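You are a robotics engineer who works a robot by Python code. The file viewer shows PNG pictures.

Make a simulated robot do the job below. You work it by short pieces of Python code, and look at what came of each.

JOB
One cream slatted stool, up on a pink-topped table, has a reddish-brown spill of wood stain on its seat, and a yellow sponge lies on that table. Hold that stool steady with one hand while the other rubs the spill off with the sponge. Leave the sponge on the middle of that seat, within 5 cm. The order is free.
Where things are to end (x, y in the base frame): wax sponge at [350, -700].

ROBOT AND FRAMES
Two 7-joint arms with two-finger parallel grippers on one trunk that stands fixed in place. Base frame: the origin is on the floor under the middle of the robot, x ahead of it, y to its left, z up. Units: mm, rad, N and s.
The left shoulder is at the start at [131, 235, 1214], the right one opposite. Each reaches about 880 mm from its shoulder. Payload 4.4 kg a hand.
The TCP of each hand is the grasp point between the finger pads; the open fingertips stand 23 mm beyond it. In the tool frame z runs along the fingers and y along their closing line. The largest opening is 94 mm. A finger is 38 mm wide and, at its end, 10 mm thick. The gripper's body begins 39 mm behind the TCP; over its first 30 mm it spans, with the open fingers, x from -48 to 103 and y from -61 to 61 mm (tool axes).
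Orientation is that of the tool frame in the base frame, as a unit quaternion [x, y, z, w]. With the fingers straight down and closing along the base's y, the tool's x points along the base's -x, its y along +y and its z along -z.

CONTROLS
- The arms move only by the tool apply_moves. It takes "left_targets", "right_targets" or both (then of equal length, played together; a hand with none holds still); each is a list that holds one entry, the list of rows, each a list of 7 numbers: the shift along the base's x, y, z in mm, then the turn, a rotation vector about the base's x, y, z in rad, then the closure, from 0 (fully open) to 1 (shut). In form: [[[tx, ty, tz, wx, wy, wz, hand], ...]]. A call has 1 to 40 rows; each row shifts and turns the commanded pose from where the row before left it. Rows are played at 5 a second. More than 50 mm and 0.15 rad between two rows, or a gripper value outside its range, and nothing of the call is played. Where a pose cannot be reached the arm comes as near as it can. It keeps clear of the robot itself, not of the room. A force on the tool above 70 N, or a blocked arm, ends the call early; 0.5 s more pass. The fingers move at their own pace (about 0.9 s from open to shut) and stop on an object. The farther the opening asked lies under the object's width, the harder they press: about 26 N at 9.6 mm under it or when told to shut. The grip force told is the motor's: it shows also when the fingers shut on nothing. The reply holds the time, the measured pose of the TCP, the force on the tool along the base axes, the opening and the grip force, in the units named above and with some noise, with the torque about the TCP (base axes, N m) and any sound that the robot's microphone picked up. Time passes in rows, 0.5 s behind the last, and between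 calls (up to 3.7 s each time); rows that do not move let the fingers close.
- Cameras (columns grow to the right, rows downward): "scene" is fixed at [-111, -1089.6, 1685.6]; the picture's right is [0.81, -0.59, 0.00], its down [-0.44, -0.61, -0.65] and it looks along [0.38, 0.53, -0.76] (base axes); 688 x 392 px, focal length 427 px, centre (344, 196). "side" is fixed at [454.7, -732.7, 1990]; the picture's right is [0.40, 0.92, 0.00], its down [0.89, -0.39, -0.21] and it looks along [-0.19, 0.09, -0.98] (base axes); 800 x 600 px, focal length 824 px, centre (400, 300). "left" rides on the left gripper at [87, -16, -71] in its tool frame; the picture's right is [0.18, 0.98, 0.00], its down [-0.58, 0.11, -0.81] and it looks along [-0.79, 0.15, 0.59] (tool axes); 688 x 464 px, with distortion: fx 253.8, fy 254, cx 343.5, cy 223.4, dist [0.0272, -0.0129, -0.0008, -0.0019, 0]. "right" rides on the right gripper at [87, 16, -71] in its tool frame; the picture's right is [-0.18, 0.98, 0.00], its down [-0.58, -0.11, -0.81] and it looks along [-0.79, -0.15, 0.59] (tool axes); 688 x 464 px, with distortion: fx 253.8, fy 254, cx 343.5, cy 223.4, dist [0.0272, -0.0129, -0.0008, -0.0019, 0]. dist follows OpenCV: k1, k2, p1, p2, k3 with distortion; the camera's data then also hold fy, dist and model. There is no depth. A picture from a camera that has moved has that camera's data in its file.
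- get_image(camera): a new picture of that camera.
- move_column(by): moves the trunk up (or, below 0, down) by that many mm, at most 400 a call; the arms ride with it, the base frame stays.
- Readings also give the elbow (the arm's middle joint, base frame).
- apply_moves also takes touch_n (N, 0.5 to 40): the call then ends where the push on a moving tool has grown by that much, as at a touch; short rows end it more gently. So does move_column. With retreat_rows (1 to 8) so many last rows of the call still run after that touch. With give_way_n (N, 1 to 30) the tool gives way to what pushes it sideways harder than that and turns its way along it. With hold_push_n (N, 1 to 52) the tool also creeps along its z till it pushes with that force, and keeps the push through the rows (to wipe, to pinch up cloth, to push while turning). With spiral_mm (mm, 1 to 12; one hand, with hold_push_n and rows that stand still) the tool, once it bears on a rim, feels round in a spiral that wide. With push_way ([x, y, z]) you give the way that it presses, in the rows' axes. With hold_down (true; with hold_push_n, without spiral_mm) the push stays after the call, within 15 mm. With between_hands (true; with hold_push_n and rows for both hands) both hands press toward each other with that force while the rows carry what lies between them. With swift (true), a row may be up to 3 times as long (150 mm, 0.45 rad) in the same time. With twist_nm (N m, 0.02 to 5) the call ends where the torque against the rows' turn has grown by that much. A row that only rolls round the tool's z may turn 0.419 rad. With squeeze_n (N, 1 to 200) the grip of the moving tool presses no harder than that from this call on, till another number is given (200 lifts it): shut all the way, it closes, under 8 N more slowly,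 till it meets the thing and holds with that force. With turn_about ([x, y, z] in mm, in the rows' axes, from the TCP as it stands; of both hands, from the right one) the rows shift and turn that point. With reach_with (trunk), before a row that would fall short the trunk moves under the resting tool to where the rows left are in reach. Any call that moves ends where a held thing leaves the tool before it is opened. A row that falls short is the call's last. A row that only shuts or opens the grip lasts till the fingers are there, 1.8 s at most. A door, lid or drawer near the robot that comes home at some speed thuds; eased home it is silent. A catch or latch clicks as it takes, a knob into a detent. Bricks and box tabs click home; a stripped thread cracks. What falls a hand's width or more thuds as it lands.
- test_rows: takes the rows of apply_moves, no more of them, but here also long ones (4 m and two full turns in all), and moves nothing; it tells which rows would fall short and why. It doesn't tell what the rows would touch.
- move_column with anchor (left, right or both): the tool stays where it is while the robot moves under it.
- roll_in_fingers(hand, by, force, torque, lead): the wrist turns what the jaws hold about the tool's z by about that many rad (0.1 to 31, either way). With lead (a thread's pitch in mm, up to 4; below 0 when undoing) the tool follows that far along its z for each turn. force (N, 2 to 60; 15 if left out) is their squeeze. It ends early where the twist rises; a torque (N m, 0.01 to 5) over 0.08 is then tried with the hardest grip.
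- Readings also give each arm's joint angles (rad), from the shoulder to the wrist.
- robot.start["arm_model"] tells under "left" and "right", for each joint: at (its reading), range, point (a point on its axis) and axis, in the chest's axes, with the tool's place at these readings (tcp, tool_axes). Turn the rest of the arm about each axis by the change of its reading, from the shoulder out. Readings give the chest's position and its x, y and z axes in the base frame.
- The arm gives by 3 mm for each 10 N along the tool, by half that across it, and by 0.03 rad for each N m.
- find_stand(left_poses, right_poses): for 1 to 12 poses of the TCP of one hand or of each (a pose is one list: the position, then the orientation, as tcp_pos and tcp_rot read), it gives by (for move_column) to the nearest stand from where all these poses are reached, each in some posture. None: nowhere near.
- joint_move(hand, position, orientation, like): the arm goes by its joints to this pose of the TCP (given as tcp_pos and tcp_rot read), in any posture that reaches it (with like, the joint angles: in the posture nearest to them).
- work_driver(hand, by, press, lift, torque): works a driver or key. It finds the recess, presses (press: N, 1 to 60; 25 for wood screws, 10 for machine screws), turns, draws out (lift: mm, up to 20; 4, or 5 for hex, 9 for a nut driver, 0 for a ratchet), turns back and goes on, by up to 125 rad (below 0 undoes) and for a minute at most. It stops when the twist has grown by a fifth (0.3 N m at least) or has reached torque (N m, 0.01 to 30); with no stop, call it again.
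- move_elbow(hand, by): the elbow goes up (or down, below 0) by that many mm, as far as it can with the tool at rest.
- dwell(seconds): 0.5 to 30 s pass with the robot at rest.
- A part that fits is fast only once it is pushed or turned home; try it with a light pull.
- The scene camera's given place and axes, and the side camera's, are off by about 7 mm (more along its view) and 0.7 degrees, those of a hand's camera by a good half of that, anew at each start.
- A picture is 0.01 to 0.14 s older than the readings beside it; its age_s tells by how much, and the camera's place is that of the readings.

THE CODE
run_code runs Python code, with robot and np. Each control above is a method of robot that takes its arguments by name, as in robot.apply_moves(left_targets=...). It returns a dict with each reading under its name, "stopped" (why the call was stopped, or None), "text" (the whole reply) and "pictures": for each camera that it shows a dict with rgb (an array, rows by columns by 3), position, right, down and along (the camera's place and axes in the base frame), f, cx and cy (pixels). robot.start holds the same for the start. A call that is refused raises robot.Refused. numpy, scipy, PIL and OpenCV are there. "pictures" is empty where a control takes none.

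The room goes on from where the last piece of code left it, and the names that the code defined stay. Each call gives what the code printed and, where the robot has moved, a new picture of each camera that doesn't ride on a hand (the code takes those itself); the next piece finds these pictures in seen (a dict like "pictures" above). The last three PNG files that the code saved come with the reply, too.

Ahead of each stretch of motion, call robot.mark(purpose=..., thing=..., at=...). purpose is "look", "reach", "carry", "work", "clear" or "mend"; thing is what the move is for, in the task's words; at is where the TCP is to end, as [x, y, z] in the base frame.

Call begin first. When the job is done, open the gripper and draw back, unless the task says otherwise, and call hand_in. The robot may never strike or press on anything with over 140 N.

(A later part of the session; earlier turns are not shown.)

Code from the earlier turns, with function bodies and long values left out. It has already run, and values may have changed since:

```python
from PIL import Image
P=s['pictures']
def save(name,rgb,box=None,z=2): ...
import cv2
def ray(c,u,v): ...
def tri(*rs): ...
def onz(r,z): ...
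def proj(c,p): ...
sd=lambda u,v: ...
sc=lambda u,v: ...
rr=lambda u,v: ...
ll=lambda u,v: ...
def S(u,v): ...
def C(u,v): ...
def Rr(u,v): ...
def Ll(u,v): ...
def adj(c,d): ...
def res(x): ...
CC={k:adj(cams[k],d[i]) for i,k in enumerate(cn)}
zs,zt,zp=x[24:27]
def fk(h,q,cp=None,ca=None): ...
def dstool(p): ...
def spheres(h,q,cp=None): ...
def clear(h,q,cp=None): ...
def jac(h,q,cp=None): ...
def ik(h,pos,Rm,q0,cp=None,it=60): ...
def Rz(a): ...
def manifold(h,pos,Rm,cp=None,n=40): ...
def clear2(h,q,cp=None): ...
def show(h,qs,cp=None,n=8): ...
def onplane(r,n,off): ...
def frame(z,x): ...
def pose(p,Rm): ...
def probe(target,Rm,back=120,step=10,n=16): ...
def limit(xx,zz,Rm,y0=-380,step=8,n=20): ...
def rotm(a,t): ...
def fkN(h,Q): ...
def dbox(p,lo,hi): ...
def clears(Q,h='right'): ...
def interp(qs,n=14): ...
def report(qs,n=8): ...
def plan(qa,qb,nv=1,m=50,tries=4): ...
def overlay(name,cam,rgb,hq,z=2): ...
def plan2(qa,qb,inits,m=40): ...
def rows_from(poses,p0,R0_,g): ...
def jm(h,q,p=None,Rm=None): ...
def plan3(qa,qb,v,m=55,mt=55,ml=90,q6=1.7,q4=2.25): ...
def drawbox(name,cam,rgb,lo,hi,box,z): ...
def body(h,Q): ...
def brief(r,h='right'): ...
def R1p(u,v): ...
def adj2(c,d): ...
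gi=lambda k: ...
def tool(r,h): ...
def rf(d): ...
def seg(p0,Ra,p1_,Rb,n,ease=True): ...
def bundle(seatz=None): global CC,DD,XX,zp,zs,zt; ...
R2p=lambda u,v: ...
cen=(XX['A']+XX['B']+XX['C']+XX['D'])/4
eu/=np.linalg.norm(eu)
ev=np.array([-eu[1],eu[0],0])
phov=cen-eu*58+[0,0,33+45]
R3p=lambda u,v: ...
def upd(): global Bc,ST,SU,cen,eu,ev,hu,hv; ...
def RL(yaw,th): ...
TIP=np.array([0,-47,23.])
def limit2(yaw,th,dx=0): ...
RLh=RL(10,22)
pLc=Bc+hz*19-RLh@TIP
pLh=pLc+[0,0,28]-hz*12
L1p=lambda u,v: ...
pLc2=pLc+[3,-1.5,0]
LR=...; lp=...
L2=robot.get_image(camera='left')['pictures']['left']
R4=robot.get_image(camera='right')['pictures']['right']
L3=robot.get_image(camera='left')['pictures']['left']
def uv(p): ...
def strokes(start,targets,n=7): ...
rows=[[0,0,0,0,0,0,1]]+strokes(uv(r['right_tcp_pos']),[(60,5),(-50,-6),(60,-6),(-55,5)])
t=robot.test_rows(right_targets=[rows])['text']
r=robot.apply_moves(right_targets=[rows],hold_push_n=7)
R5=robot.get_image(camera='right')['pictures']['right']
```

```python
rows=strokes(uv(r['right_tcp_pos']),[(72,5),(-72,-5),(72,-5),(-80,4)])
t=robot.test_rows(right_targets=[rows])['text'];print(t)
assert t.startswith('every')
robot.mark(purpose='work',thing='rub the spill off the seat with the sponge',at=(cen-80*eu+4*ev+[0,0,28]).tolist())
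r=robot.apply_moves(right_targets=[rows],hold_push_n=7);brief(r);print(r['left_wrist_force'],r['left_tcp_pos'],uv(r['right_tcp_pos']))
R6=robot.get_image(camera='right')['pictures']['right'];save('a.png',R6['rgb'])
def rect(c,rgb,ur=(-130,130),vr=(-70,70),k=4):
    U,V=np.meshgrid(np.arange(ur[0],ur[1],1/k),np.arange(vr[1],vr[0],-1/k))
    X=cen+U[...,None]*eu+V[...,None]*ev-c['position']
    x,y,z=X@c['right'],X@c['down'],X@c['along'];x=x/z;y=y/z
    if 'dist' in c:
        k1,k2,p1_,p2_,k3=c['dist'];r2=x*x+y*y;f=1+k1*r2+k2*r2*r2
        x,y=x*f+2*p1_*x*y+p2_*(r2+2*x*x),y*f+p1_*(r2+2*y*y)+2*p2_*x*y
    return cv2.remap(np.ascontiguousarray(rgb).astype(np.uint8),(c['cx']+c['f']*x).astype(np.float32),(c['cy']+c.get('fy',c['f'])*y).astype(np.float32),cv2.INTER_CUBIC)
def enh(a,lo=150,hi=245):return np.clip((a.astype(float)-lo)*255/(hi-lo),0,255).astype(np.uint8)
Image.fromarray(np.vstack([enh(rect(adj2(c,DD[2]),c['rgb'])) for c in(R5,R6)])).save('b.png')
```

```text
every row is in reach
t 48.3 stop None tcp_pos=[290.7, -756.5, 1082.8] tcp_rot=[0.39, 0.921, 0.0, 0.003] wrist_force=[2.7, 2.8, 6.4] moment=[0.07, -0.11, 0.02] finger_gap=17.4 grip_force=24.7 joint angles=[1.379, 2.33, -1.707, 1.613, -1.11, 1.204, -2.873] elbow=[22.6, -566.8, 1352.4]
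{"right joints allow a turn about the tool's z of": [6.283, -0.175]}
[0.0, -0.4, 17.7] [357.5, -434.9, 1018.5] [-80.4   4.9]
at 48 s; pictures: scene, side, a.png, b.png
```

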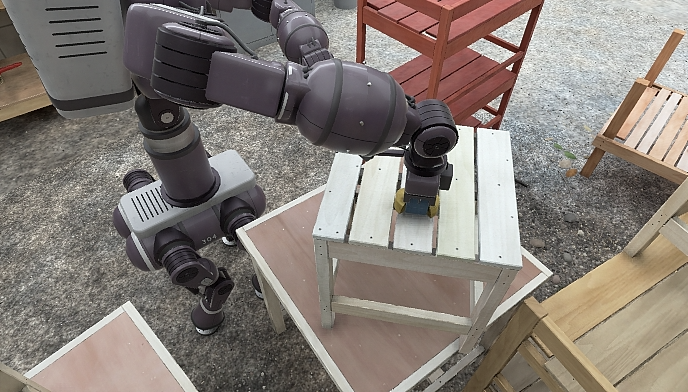

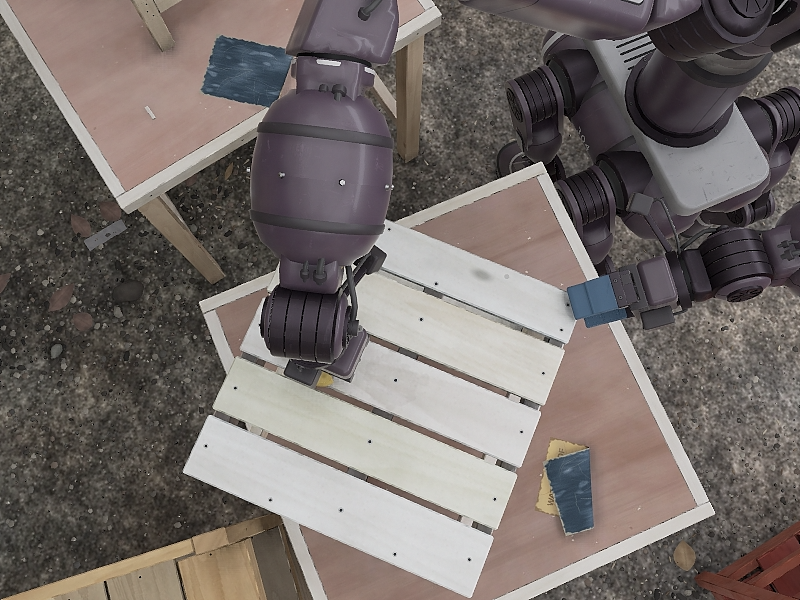

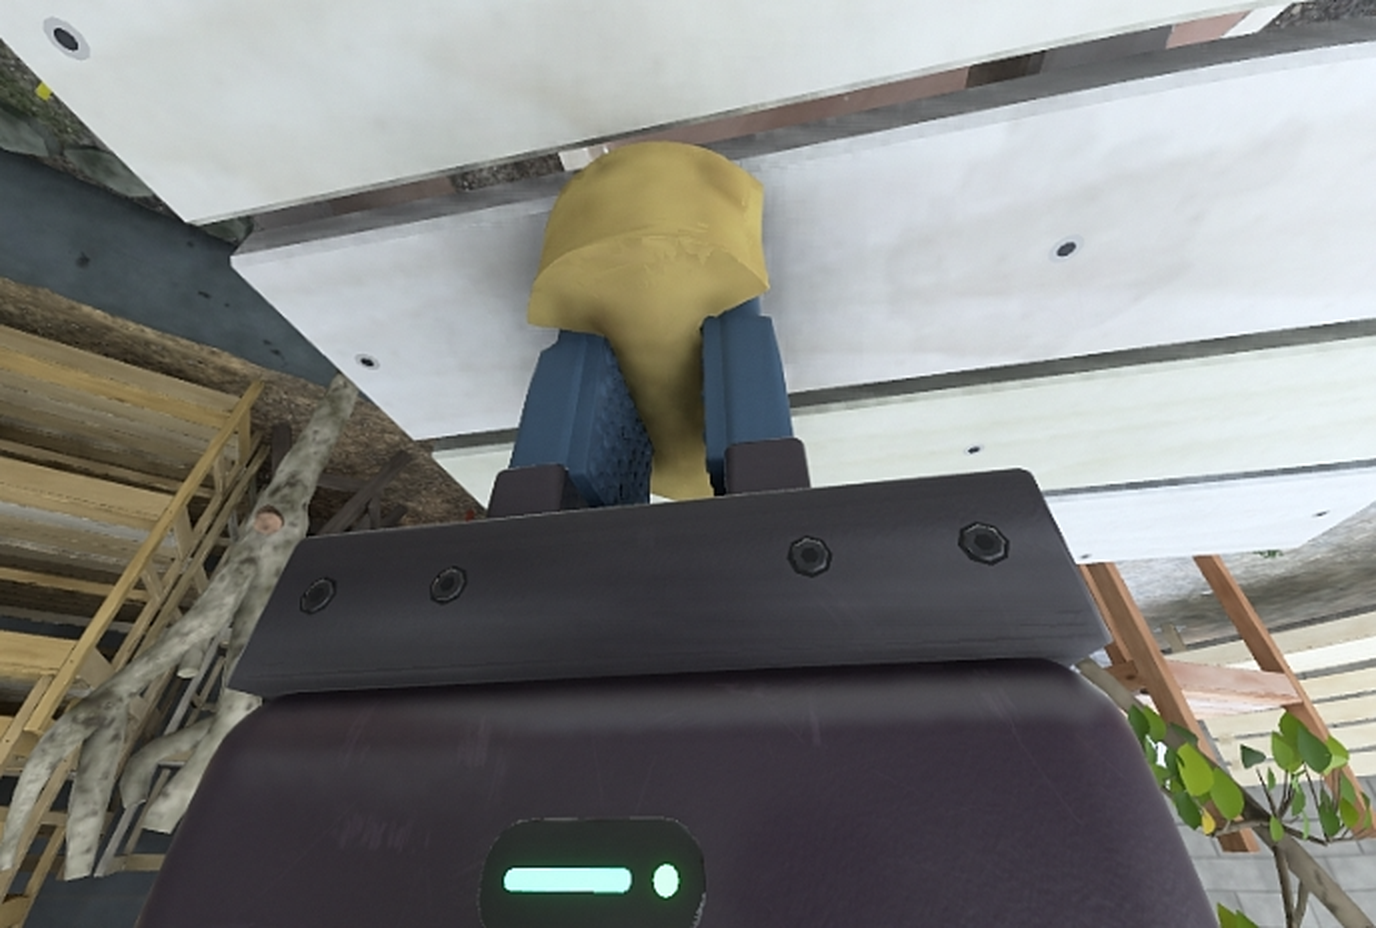

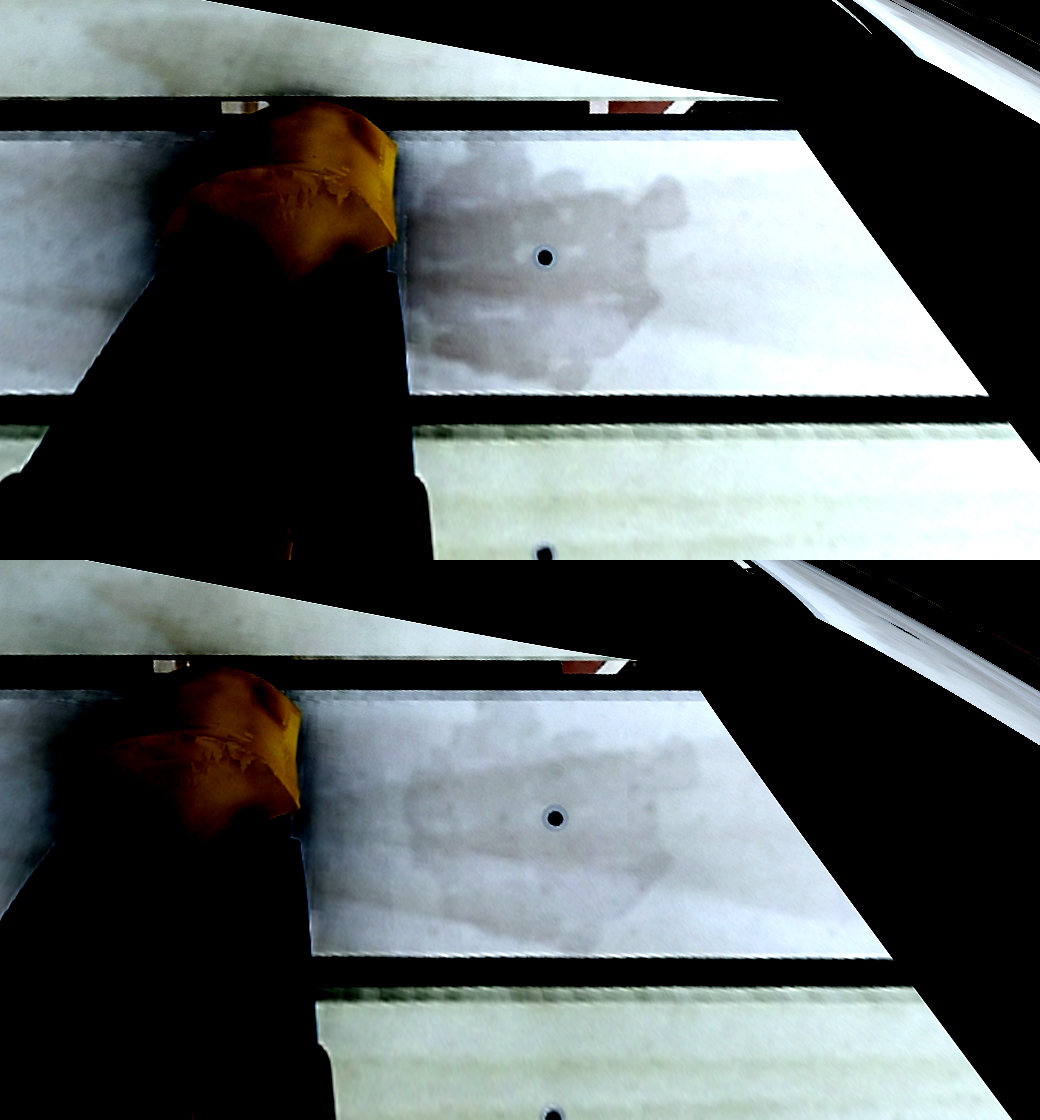

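```python
S6=seen['side']['rgb'].copy()
rows=strokes(uv(r['right_tcp_pos']),[(62,7),(-58,7),(62,-7),(-58,-7),(62,0),(-68,0)],n=6)
t=robot.test_rows(right_targets=[rows])['text'];print(t)
assert t.startswith('every')
robot.mark(purpose='work',thing='rub the spill off the seat with the sponge',at=(cen-68*eu+[0,0,28]).tolist())
r=robot.apply_moves(right_targets=[rows],hold_push_n=7.5);brief(r);print(r['left_wrist_force'],r['left_tcp_pos'],uv(r['right_tcp_pos']))
R7=robot.get_image(camera='right')['pictures']['right'];save('a.png',R7['rgb'])
Image.fromarray(np.vstack([enh(rect(adj2(c,DD[2]),c['rgb']),170,240) for c in(R6,R7)])).save('b.png')
Image.fromarray(np.vstack([enh(rect(CC['side'],g,vr=(-50,50)),150,225) for g in(P['side']['rgb'],S6,robot.get_image(camera='side')['pictures']['side']['rgb'])])).save('c.png')
```

```text
every row is in reach
t 56.0 stop None tcp_pos=[303.6, -751.9, 1081.7] tcp_rot=[0.39, 0.921, 0.0, 0.003] wrist_force=[3.4, 2.8, 5.4] moment=[0.14, -0.08, 0.0] finger_gap=17.3 grip_force=24.5 joint angles=[1.203, 2.307, -1.599, 1.616, -1.03, 1.147, -2.88] elbow=[41.2, -564.8, 1368.1]
{"right joints allow a turn about the tool's z of": [6.283, -0.175]}
[-1.2, -0.1, 18.9] [357.5, -434.9, 1018.5] [-67.9  -0.7]
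at 56 s; pictures: scene, side, a.png, b.png, c.png
```

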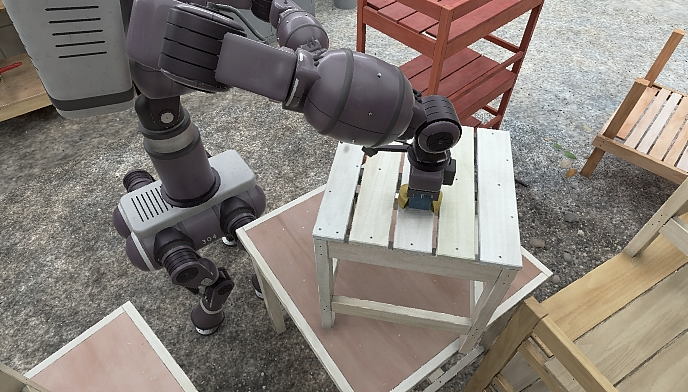

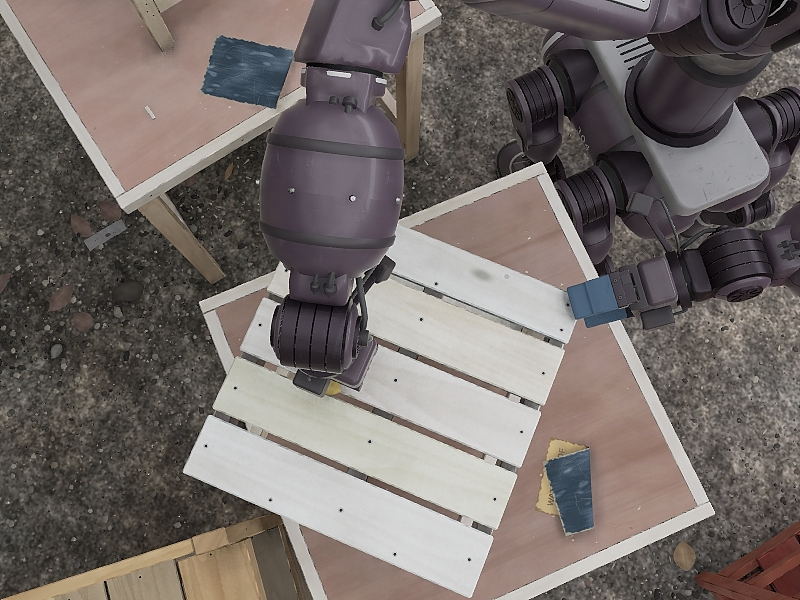

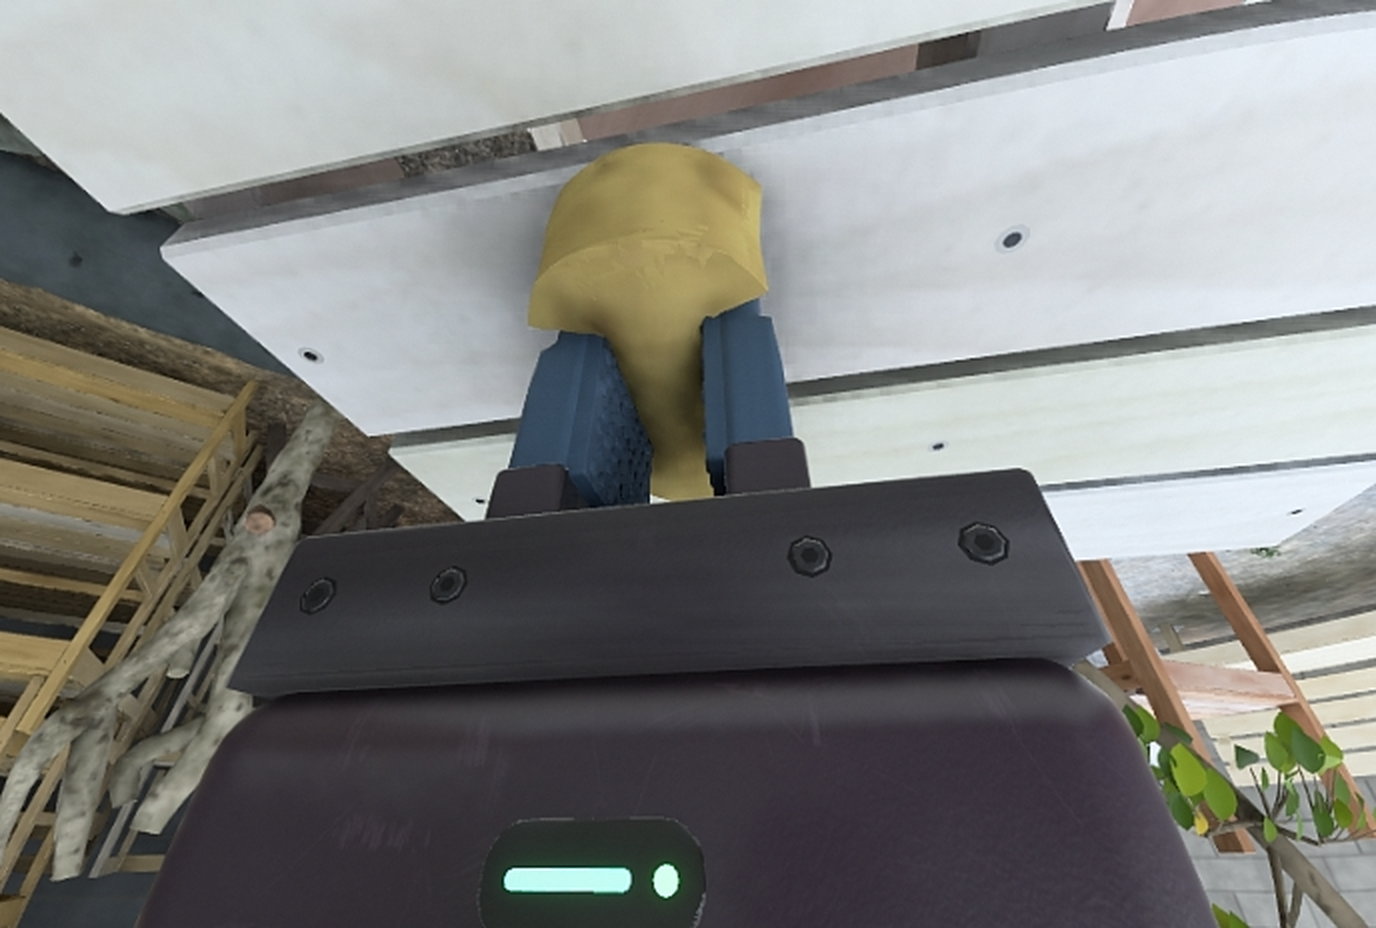

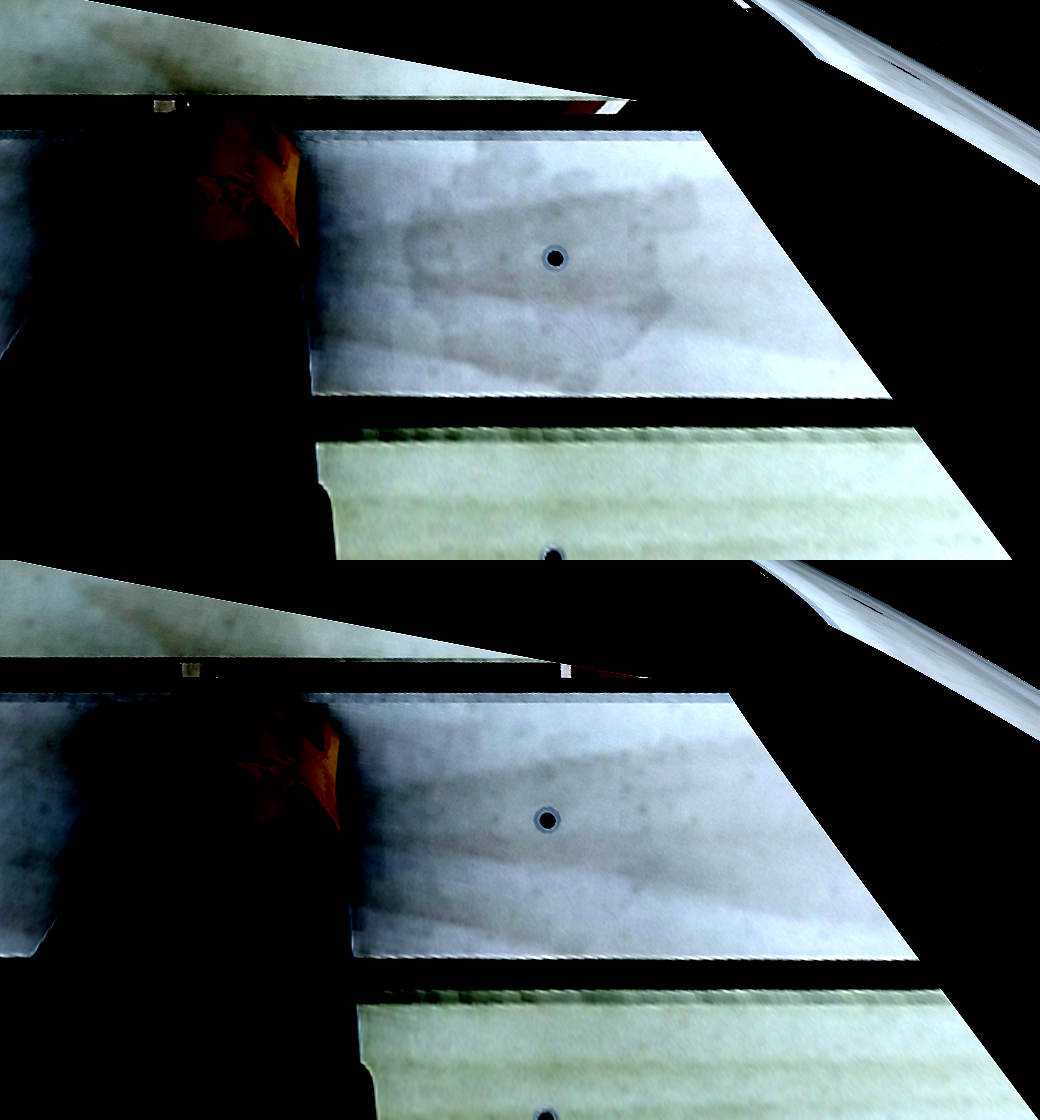

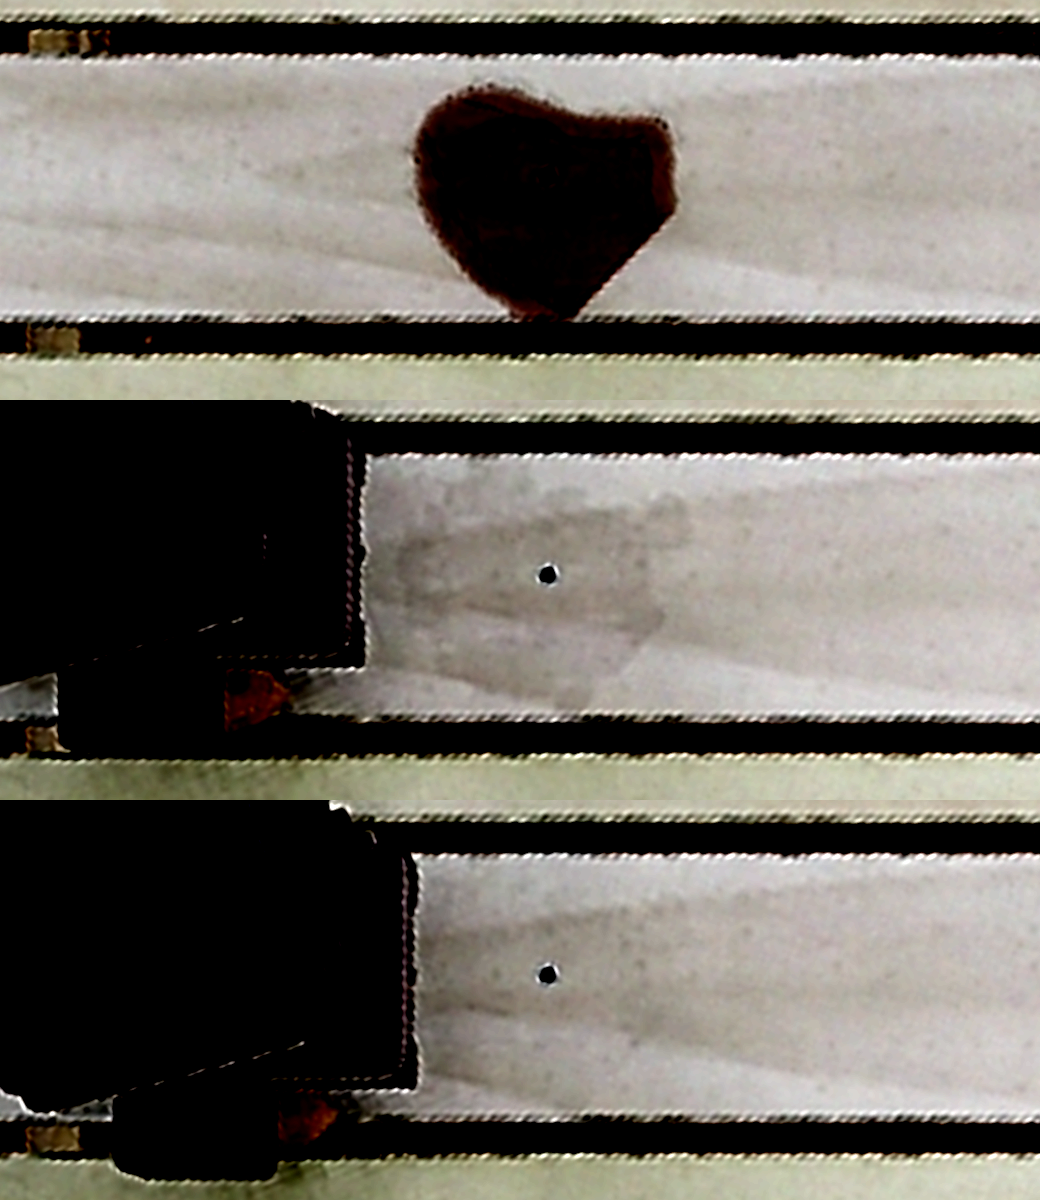

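```python
goal=uv([351,-702,0]);print(goal)
rows=strokes(uv(r['right_tcp_pos']),[(goal[0]+2,goal[1])],n=5)+[[0,0,0,0,0,0,1]]
robot.mark(purpose='carry',thing='yellow sponge',at=[351.,-702.,1084.])
r=robot.apply_moves(right_targets=[rows],hold_push_n=3);brief(r);print(r['left_wrist_force'],uv(r['right_tcp_pos']))
R8=robot.get_image(camera='right')['pictures']['right'];save('a.png',R8['rgb'])
Image.fromarray(enh(rect(adj2(R8,DD[2]),R8['rgb']),150,240)).save('b.png')
```

```text
[0.8 2.3]
t 57.4 stop None tcp_pos=[349.9, -704.6, 1083.5] tcp_rot=[0.392, 0.92, -0.005, 0.002] wrist_force=[-2.4, -1.8, 4.2] moment=[-0.06, 0.03, -0.01] finger_gap=17.1 grip_force=24.1 joint angles=[1.173, 2.269, -1.471, 1.731, -1.101, 1.161, -2.674] elbow=[56.2, -569.4, 1362.8]
{"right joints allow a turn about the tool's z of": [6.283, -0.349]}
[0.2, -0.1, 18.3] [-1.8  1.2]
at 57 s; pictures: scene, side, a.png, b.png
```

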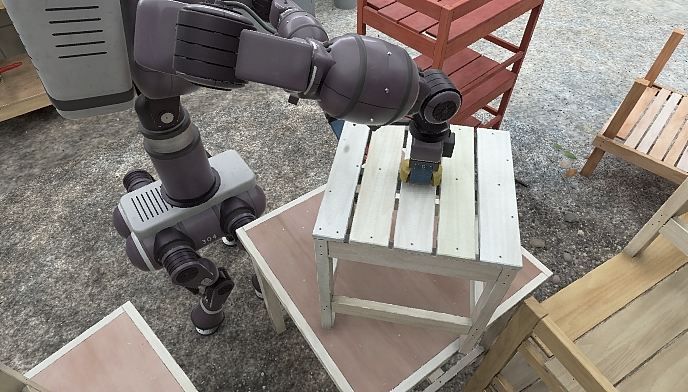

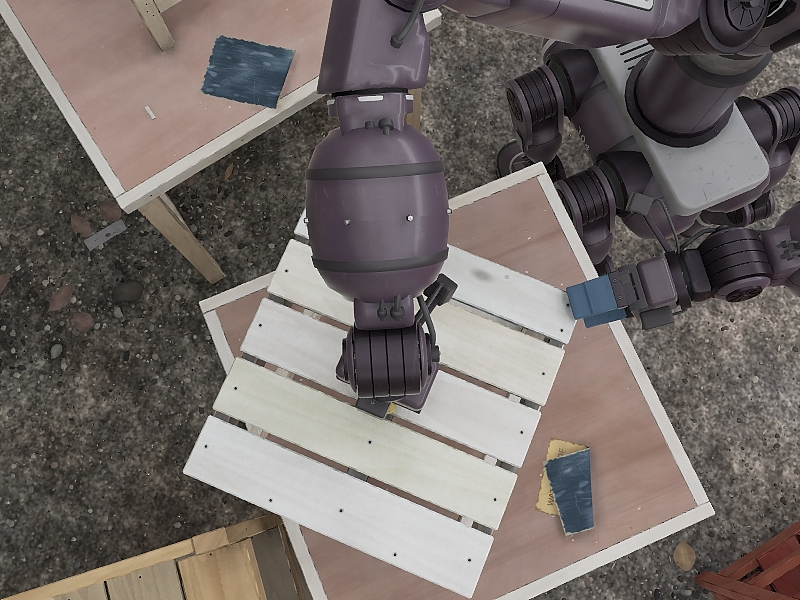

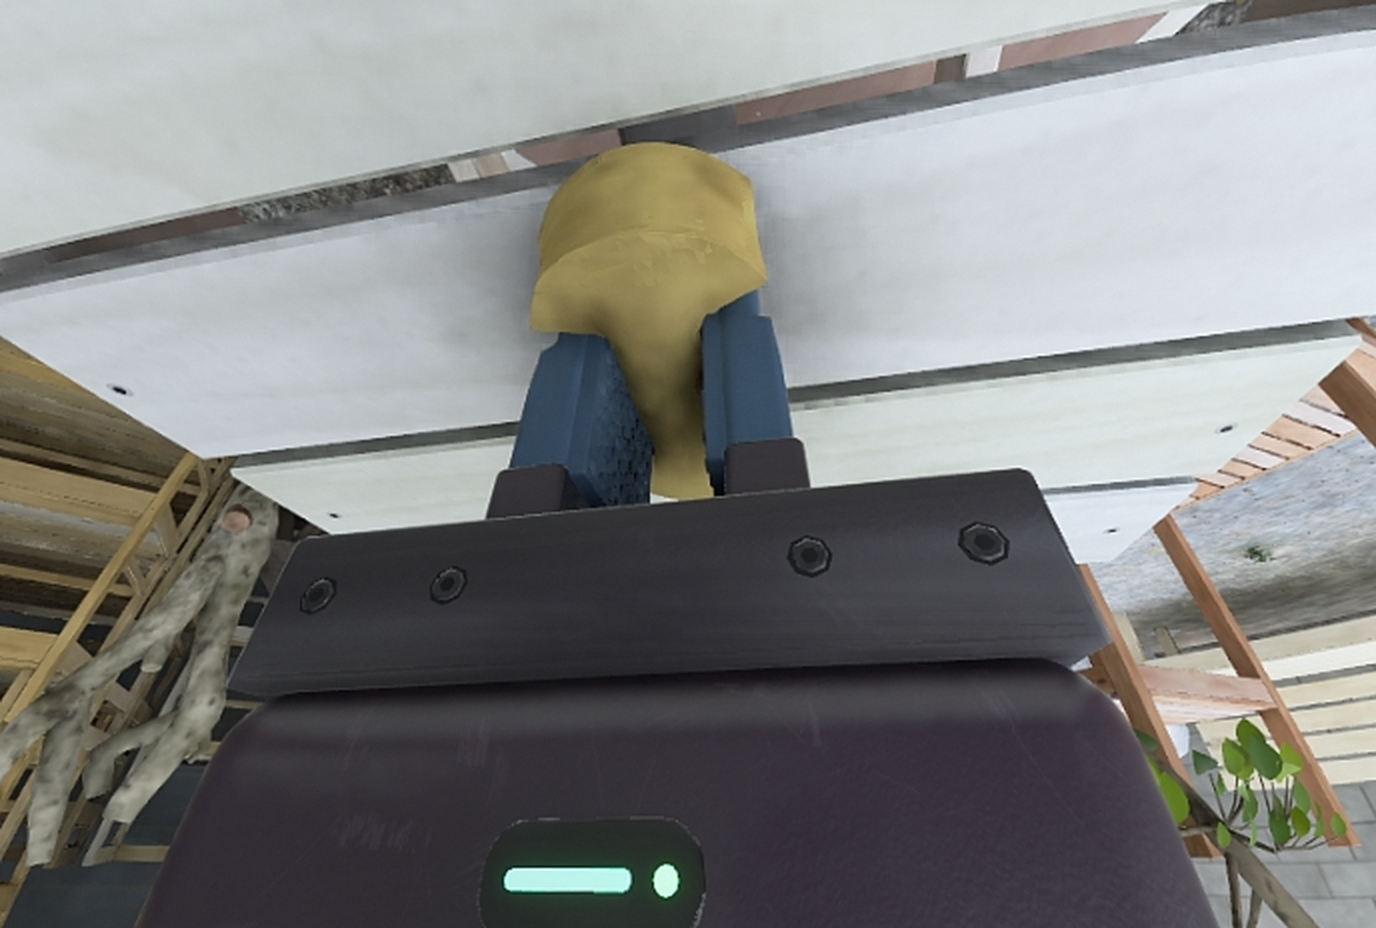

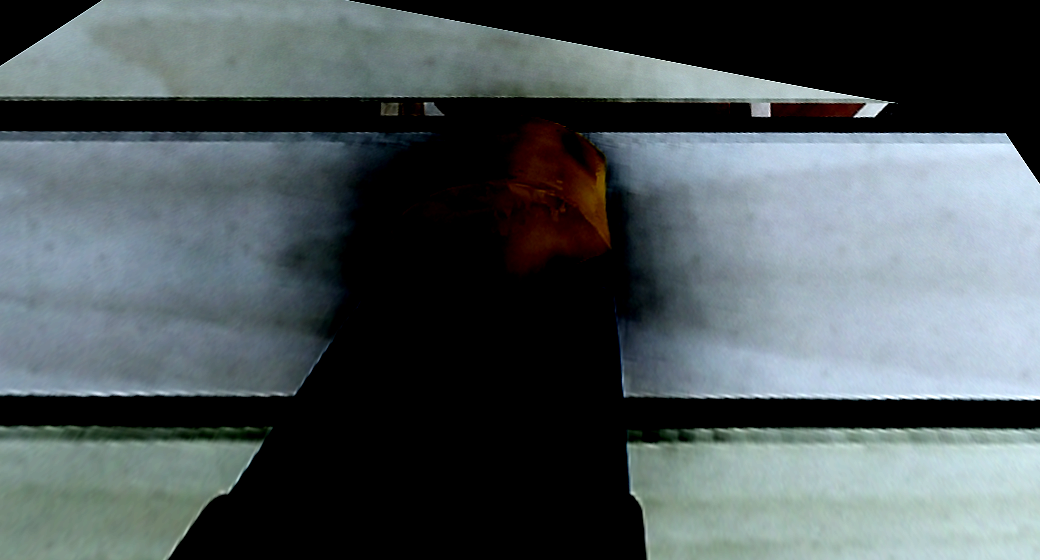

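```python
rp,RR=tool(r,'right');lp,LR=tool(r,'left')
Rr_=[[0,0,.5,0,0,0,g] for g in(.7,.55,.4,.25,.1,0)]+[[0,0,3,0,0,0,0],[0,0,10,0,0,0,0],[0,0,20,0,0,0,0],[-4,2,28,0,0,-.03,0],[-14,8,28,0,0,-.06,0],[-22,12,22,0,0,-.08,0],[-22,12,14,0,0,-.08,0],[-12,6,6,0,0,-.05,0]]
Ll_=[[0]*7]*6+[[0,0,6,0,0,0,0],[0,0,12,0,0,0,0],[3,12,14,0,0,0,0],[8,26,12,0,0,0,0],[12,34,10,0,0,0,0],[12,34,8,0,0,0,0],[10,26,5,0,0,0,0],[5,12,2,0,0,0,0]]
t=robot.test_rows(left_targets=[Ll_],right_targets=[Rr_])['text'];print(t)
assert t.startswith('every')
robot.mark(purpose='clear',thing='yellow sponge and cream slatted stool',at=(rp+np.array(Rr_)[:,:3].sum(0)).tolist())
r=robot.apply_moves(left_targets=[Ll_],right_targets=[Rr_]);brief(r);brief(r,'left')
R9=robot.get_image(camera='right')['pictures']['right'];save('a.png',R9['rgb'])
g=robot.get_image(camera='side')['pictures']['side']['rgb'].astype(int)
m=(g[...,0]-g[...,2]>60)&(g[...,1]-g[...,2]>50);m[:320]=0;m[450:]=0;m[:,:330]=0;m[:,460:]=0
yy,xx=np.nonzero(m);print(len(xx),onz(ray(CC['side'],xx.mean(),yy.mean()),zs+20))
Image.fromarray(((g+P['side']['rgb'])/2).astype(np.uint8)).resize((1200,900)).save('b.png')
```

```text
every row is in reach
t 62.2 stop None tcp_pos=[280.7, -665.3, 1214.3] tcp_rot=[0.525, 0.851, -0.003, 0.002] wrist_force=[-1.2, 0.6, 0.8] moment=[0.02, 0.04, -0.01] finger_gap=94.1 grip_force=0.1 joint angles=[1.196, 2.562, -1.276, 1.852, -0.99, 1.417, -2.424] elbow=[-29.0, -509.8, 1408.8]
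{"left joints allow a turn about the tool's z of": [2.793, -2.443], "right joints allow a turn about the tool's z of": [5.411, -0.698]}
t 62.2 stop None tcp_pos=[410.7, -292.6, 1080.5] tcp_rot=[0.072, 0.826, -0.557, -0.049] wrist_force=[0.1, 0.1, 0.3] moment=[-0.01, 0.0, 0.0] finger_gap=94.1 grip_force=0.0 joint angles=[1.576, 0.274, -1.262, 1.812, -1.958, 0.457, -1.375] elbow=[493.4, 194.9, 1124.6]
{"left joints allow a turn about the tool's z of": [2.793, -2.443], "right joints allow a turn about the tool's z of": [5.411, -0.698]}
2755 [ 351.9 -700.9 1073.7]
at 62 s; pictures: scene, side, a.png, b.png
```

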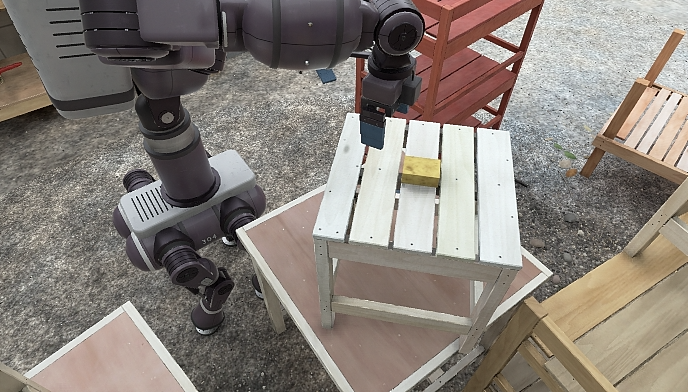

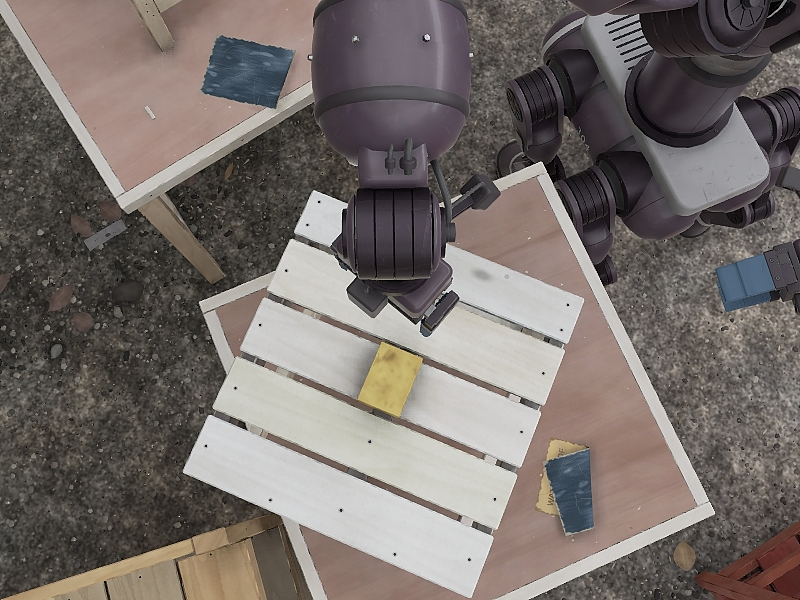

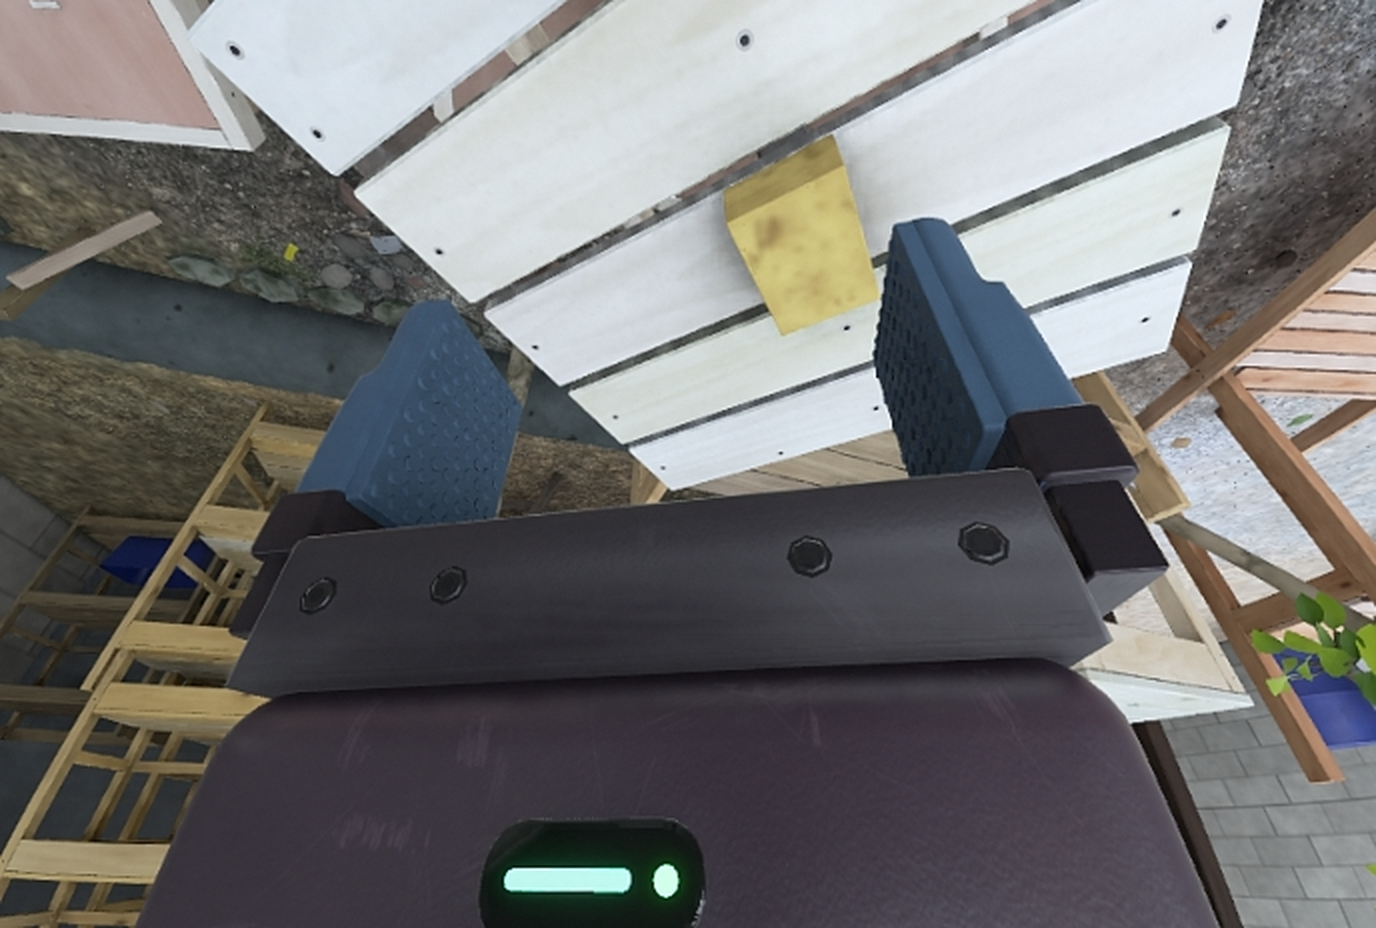

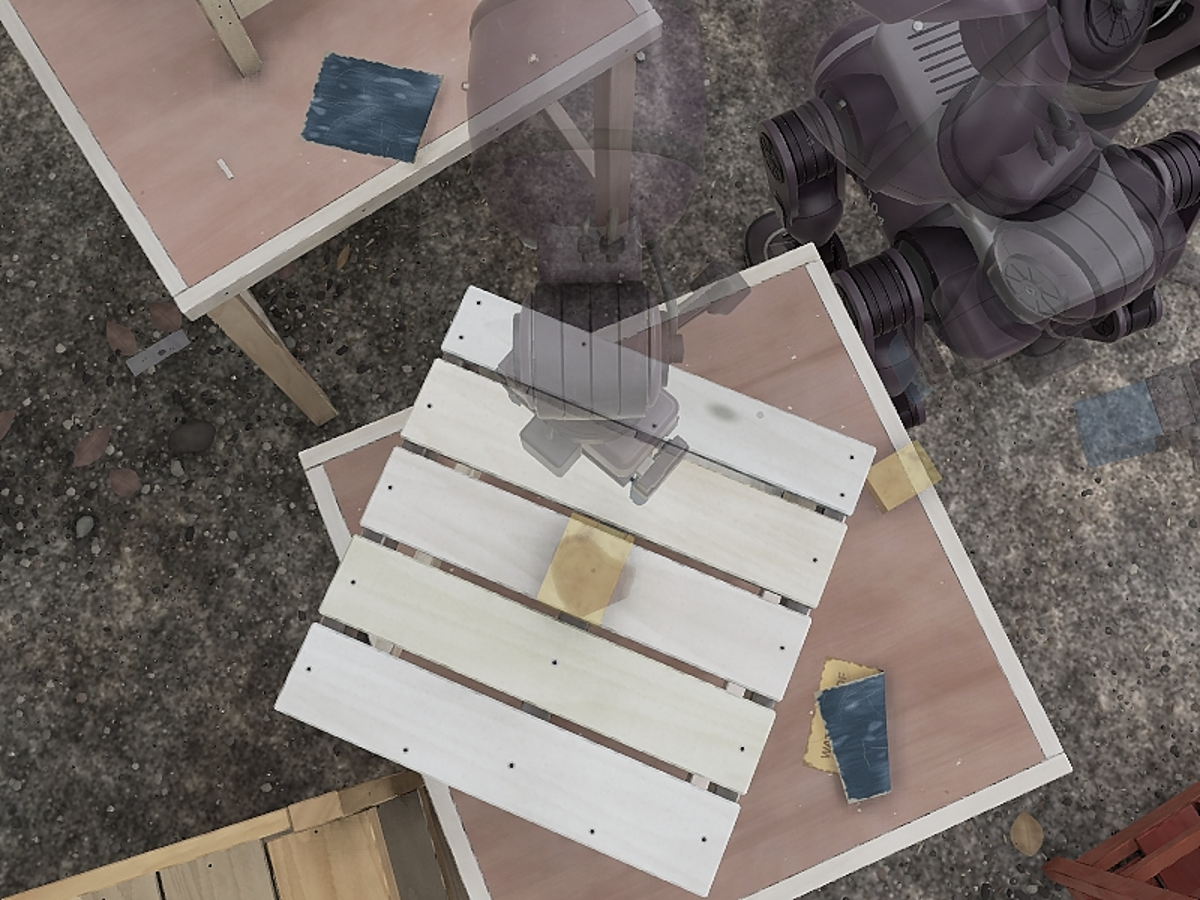

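Request:
hand_in()

```text
Handed in.
```

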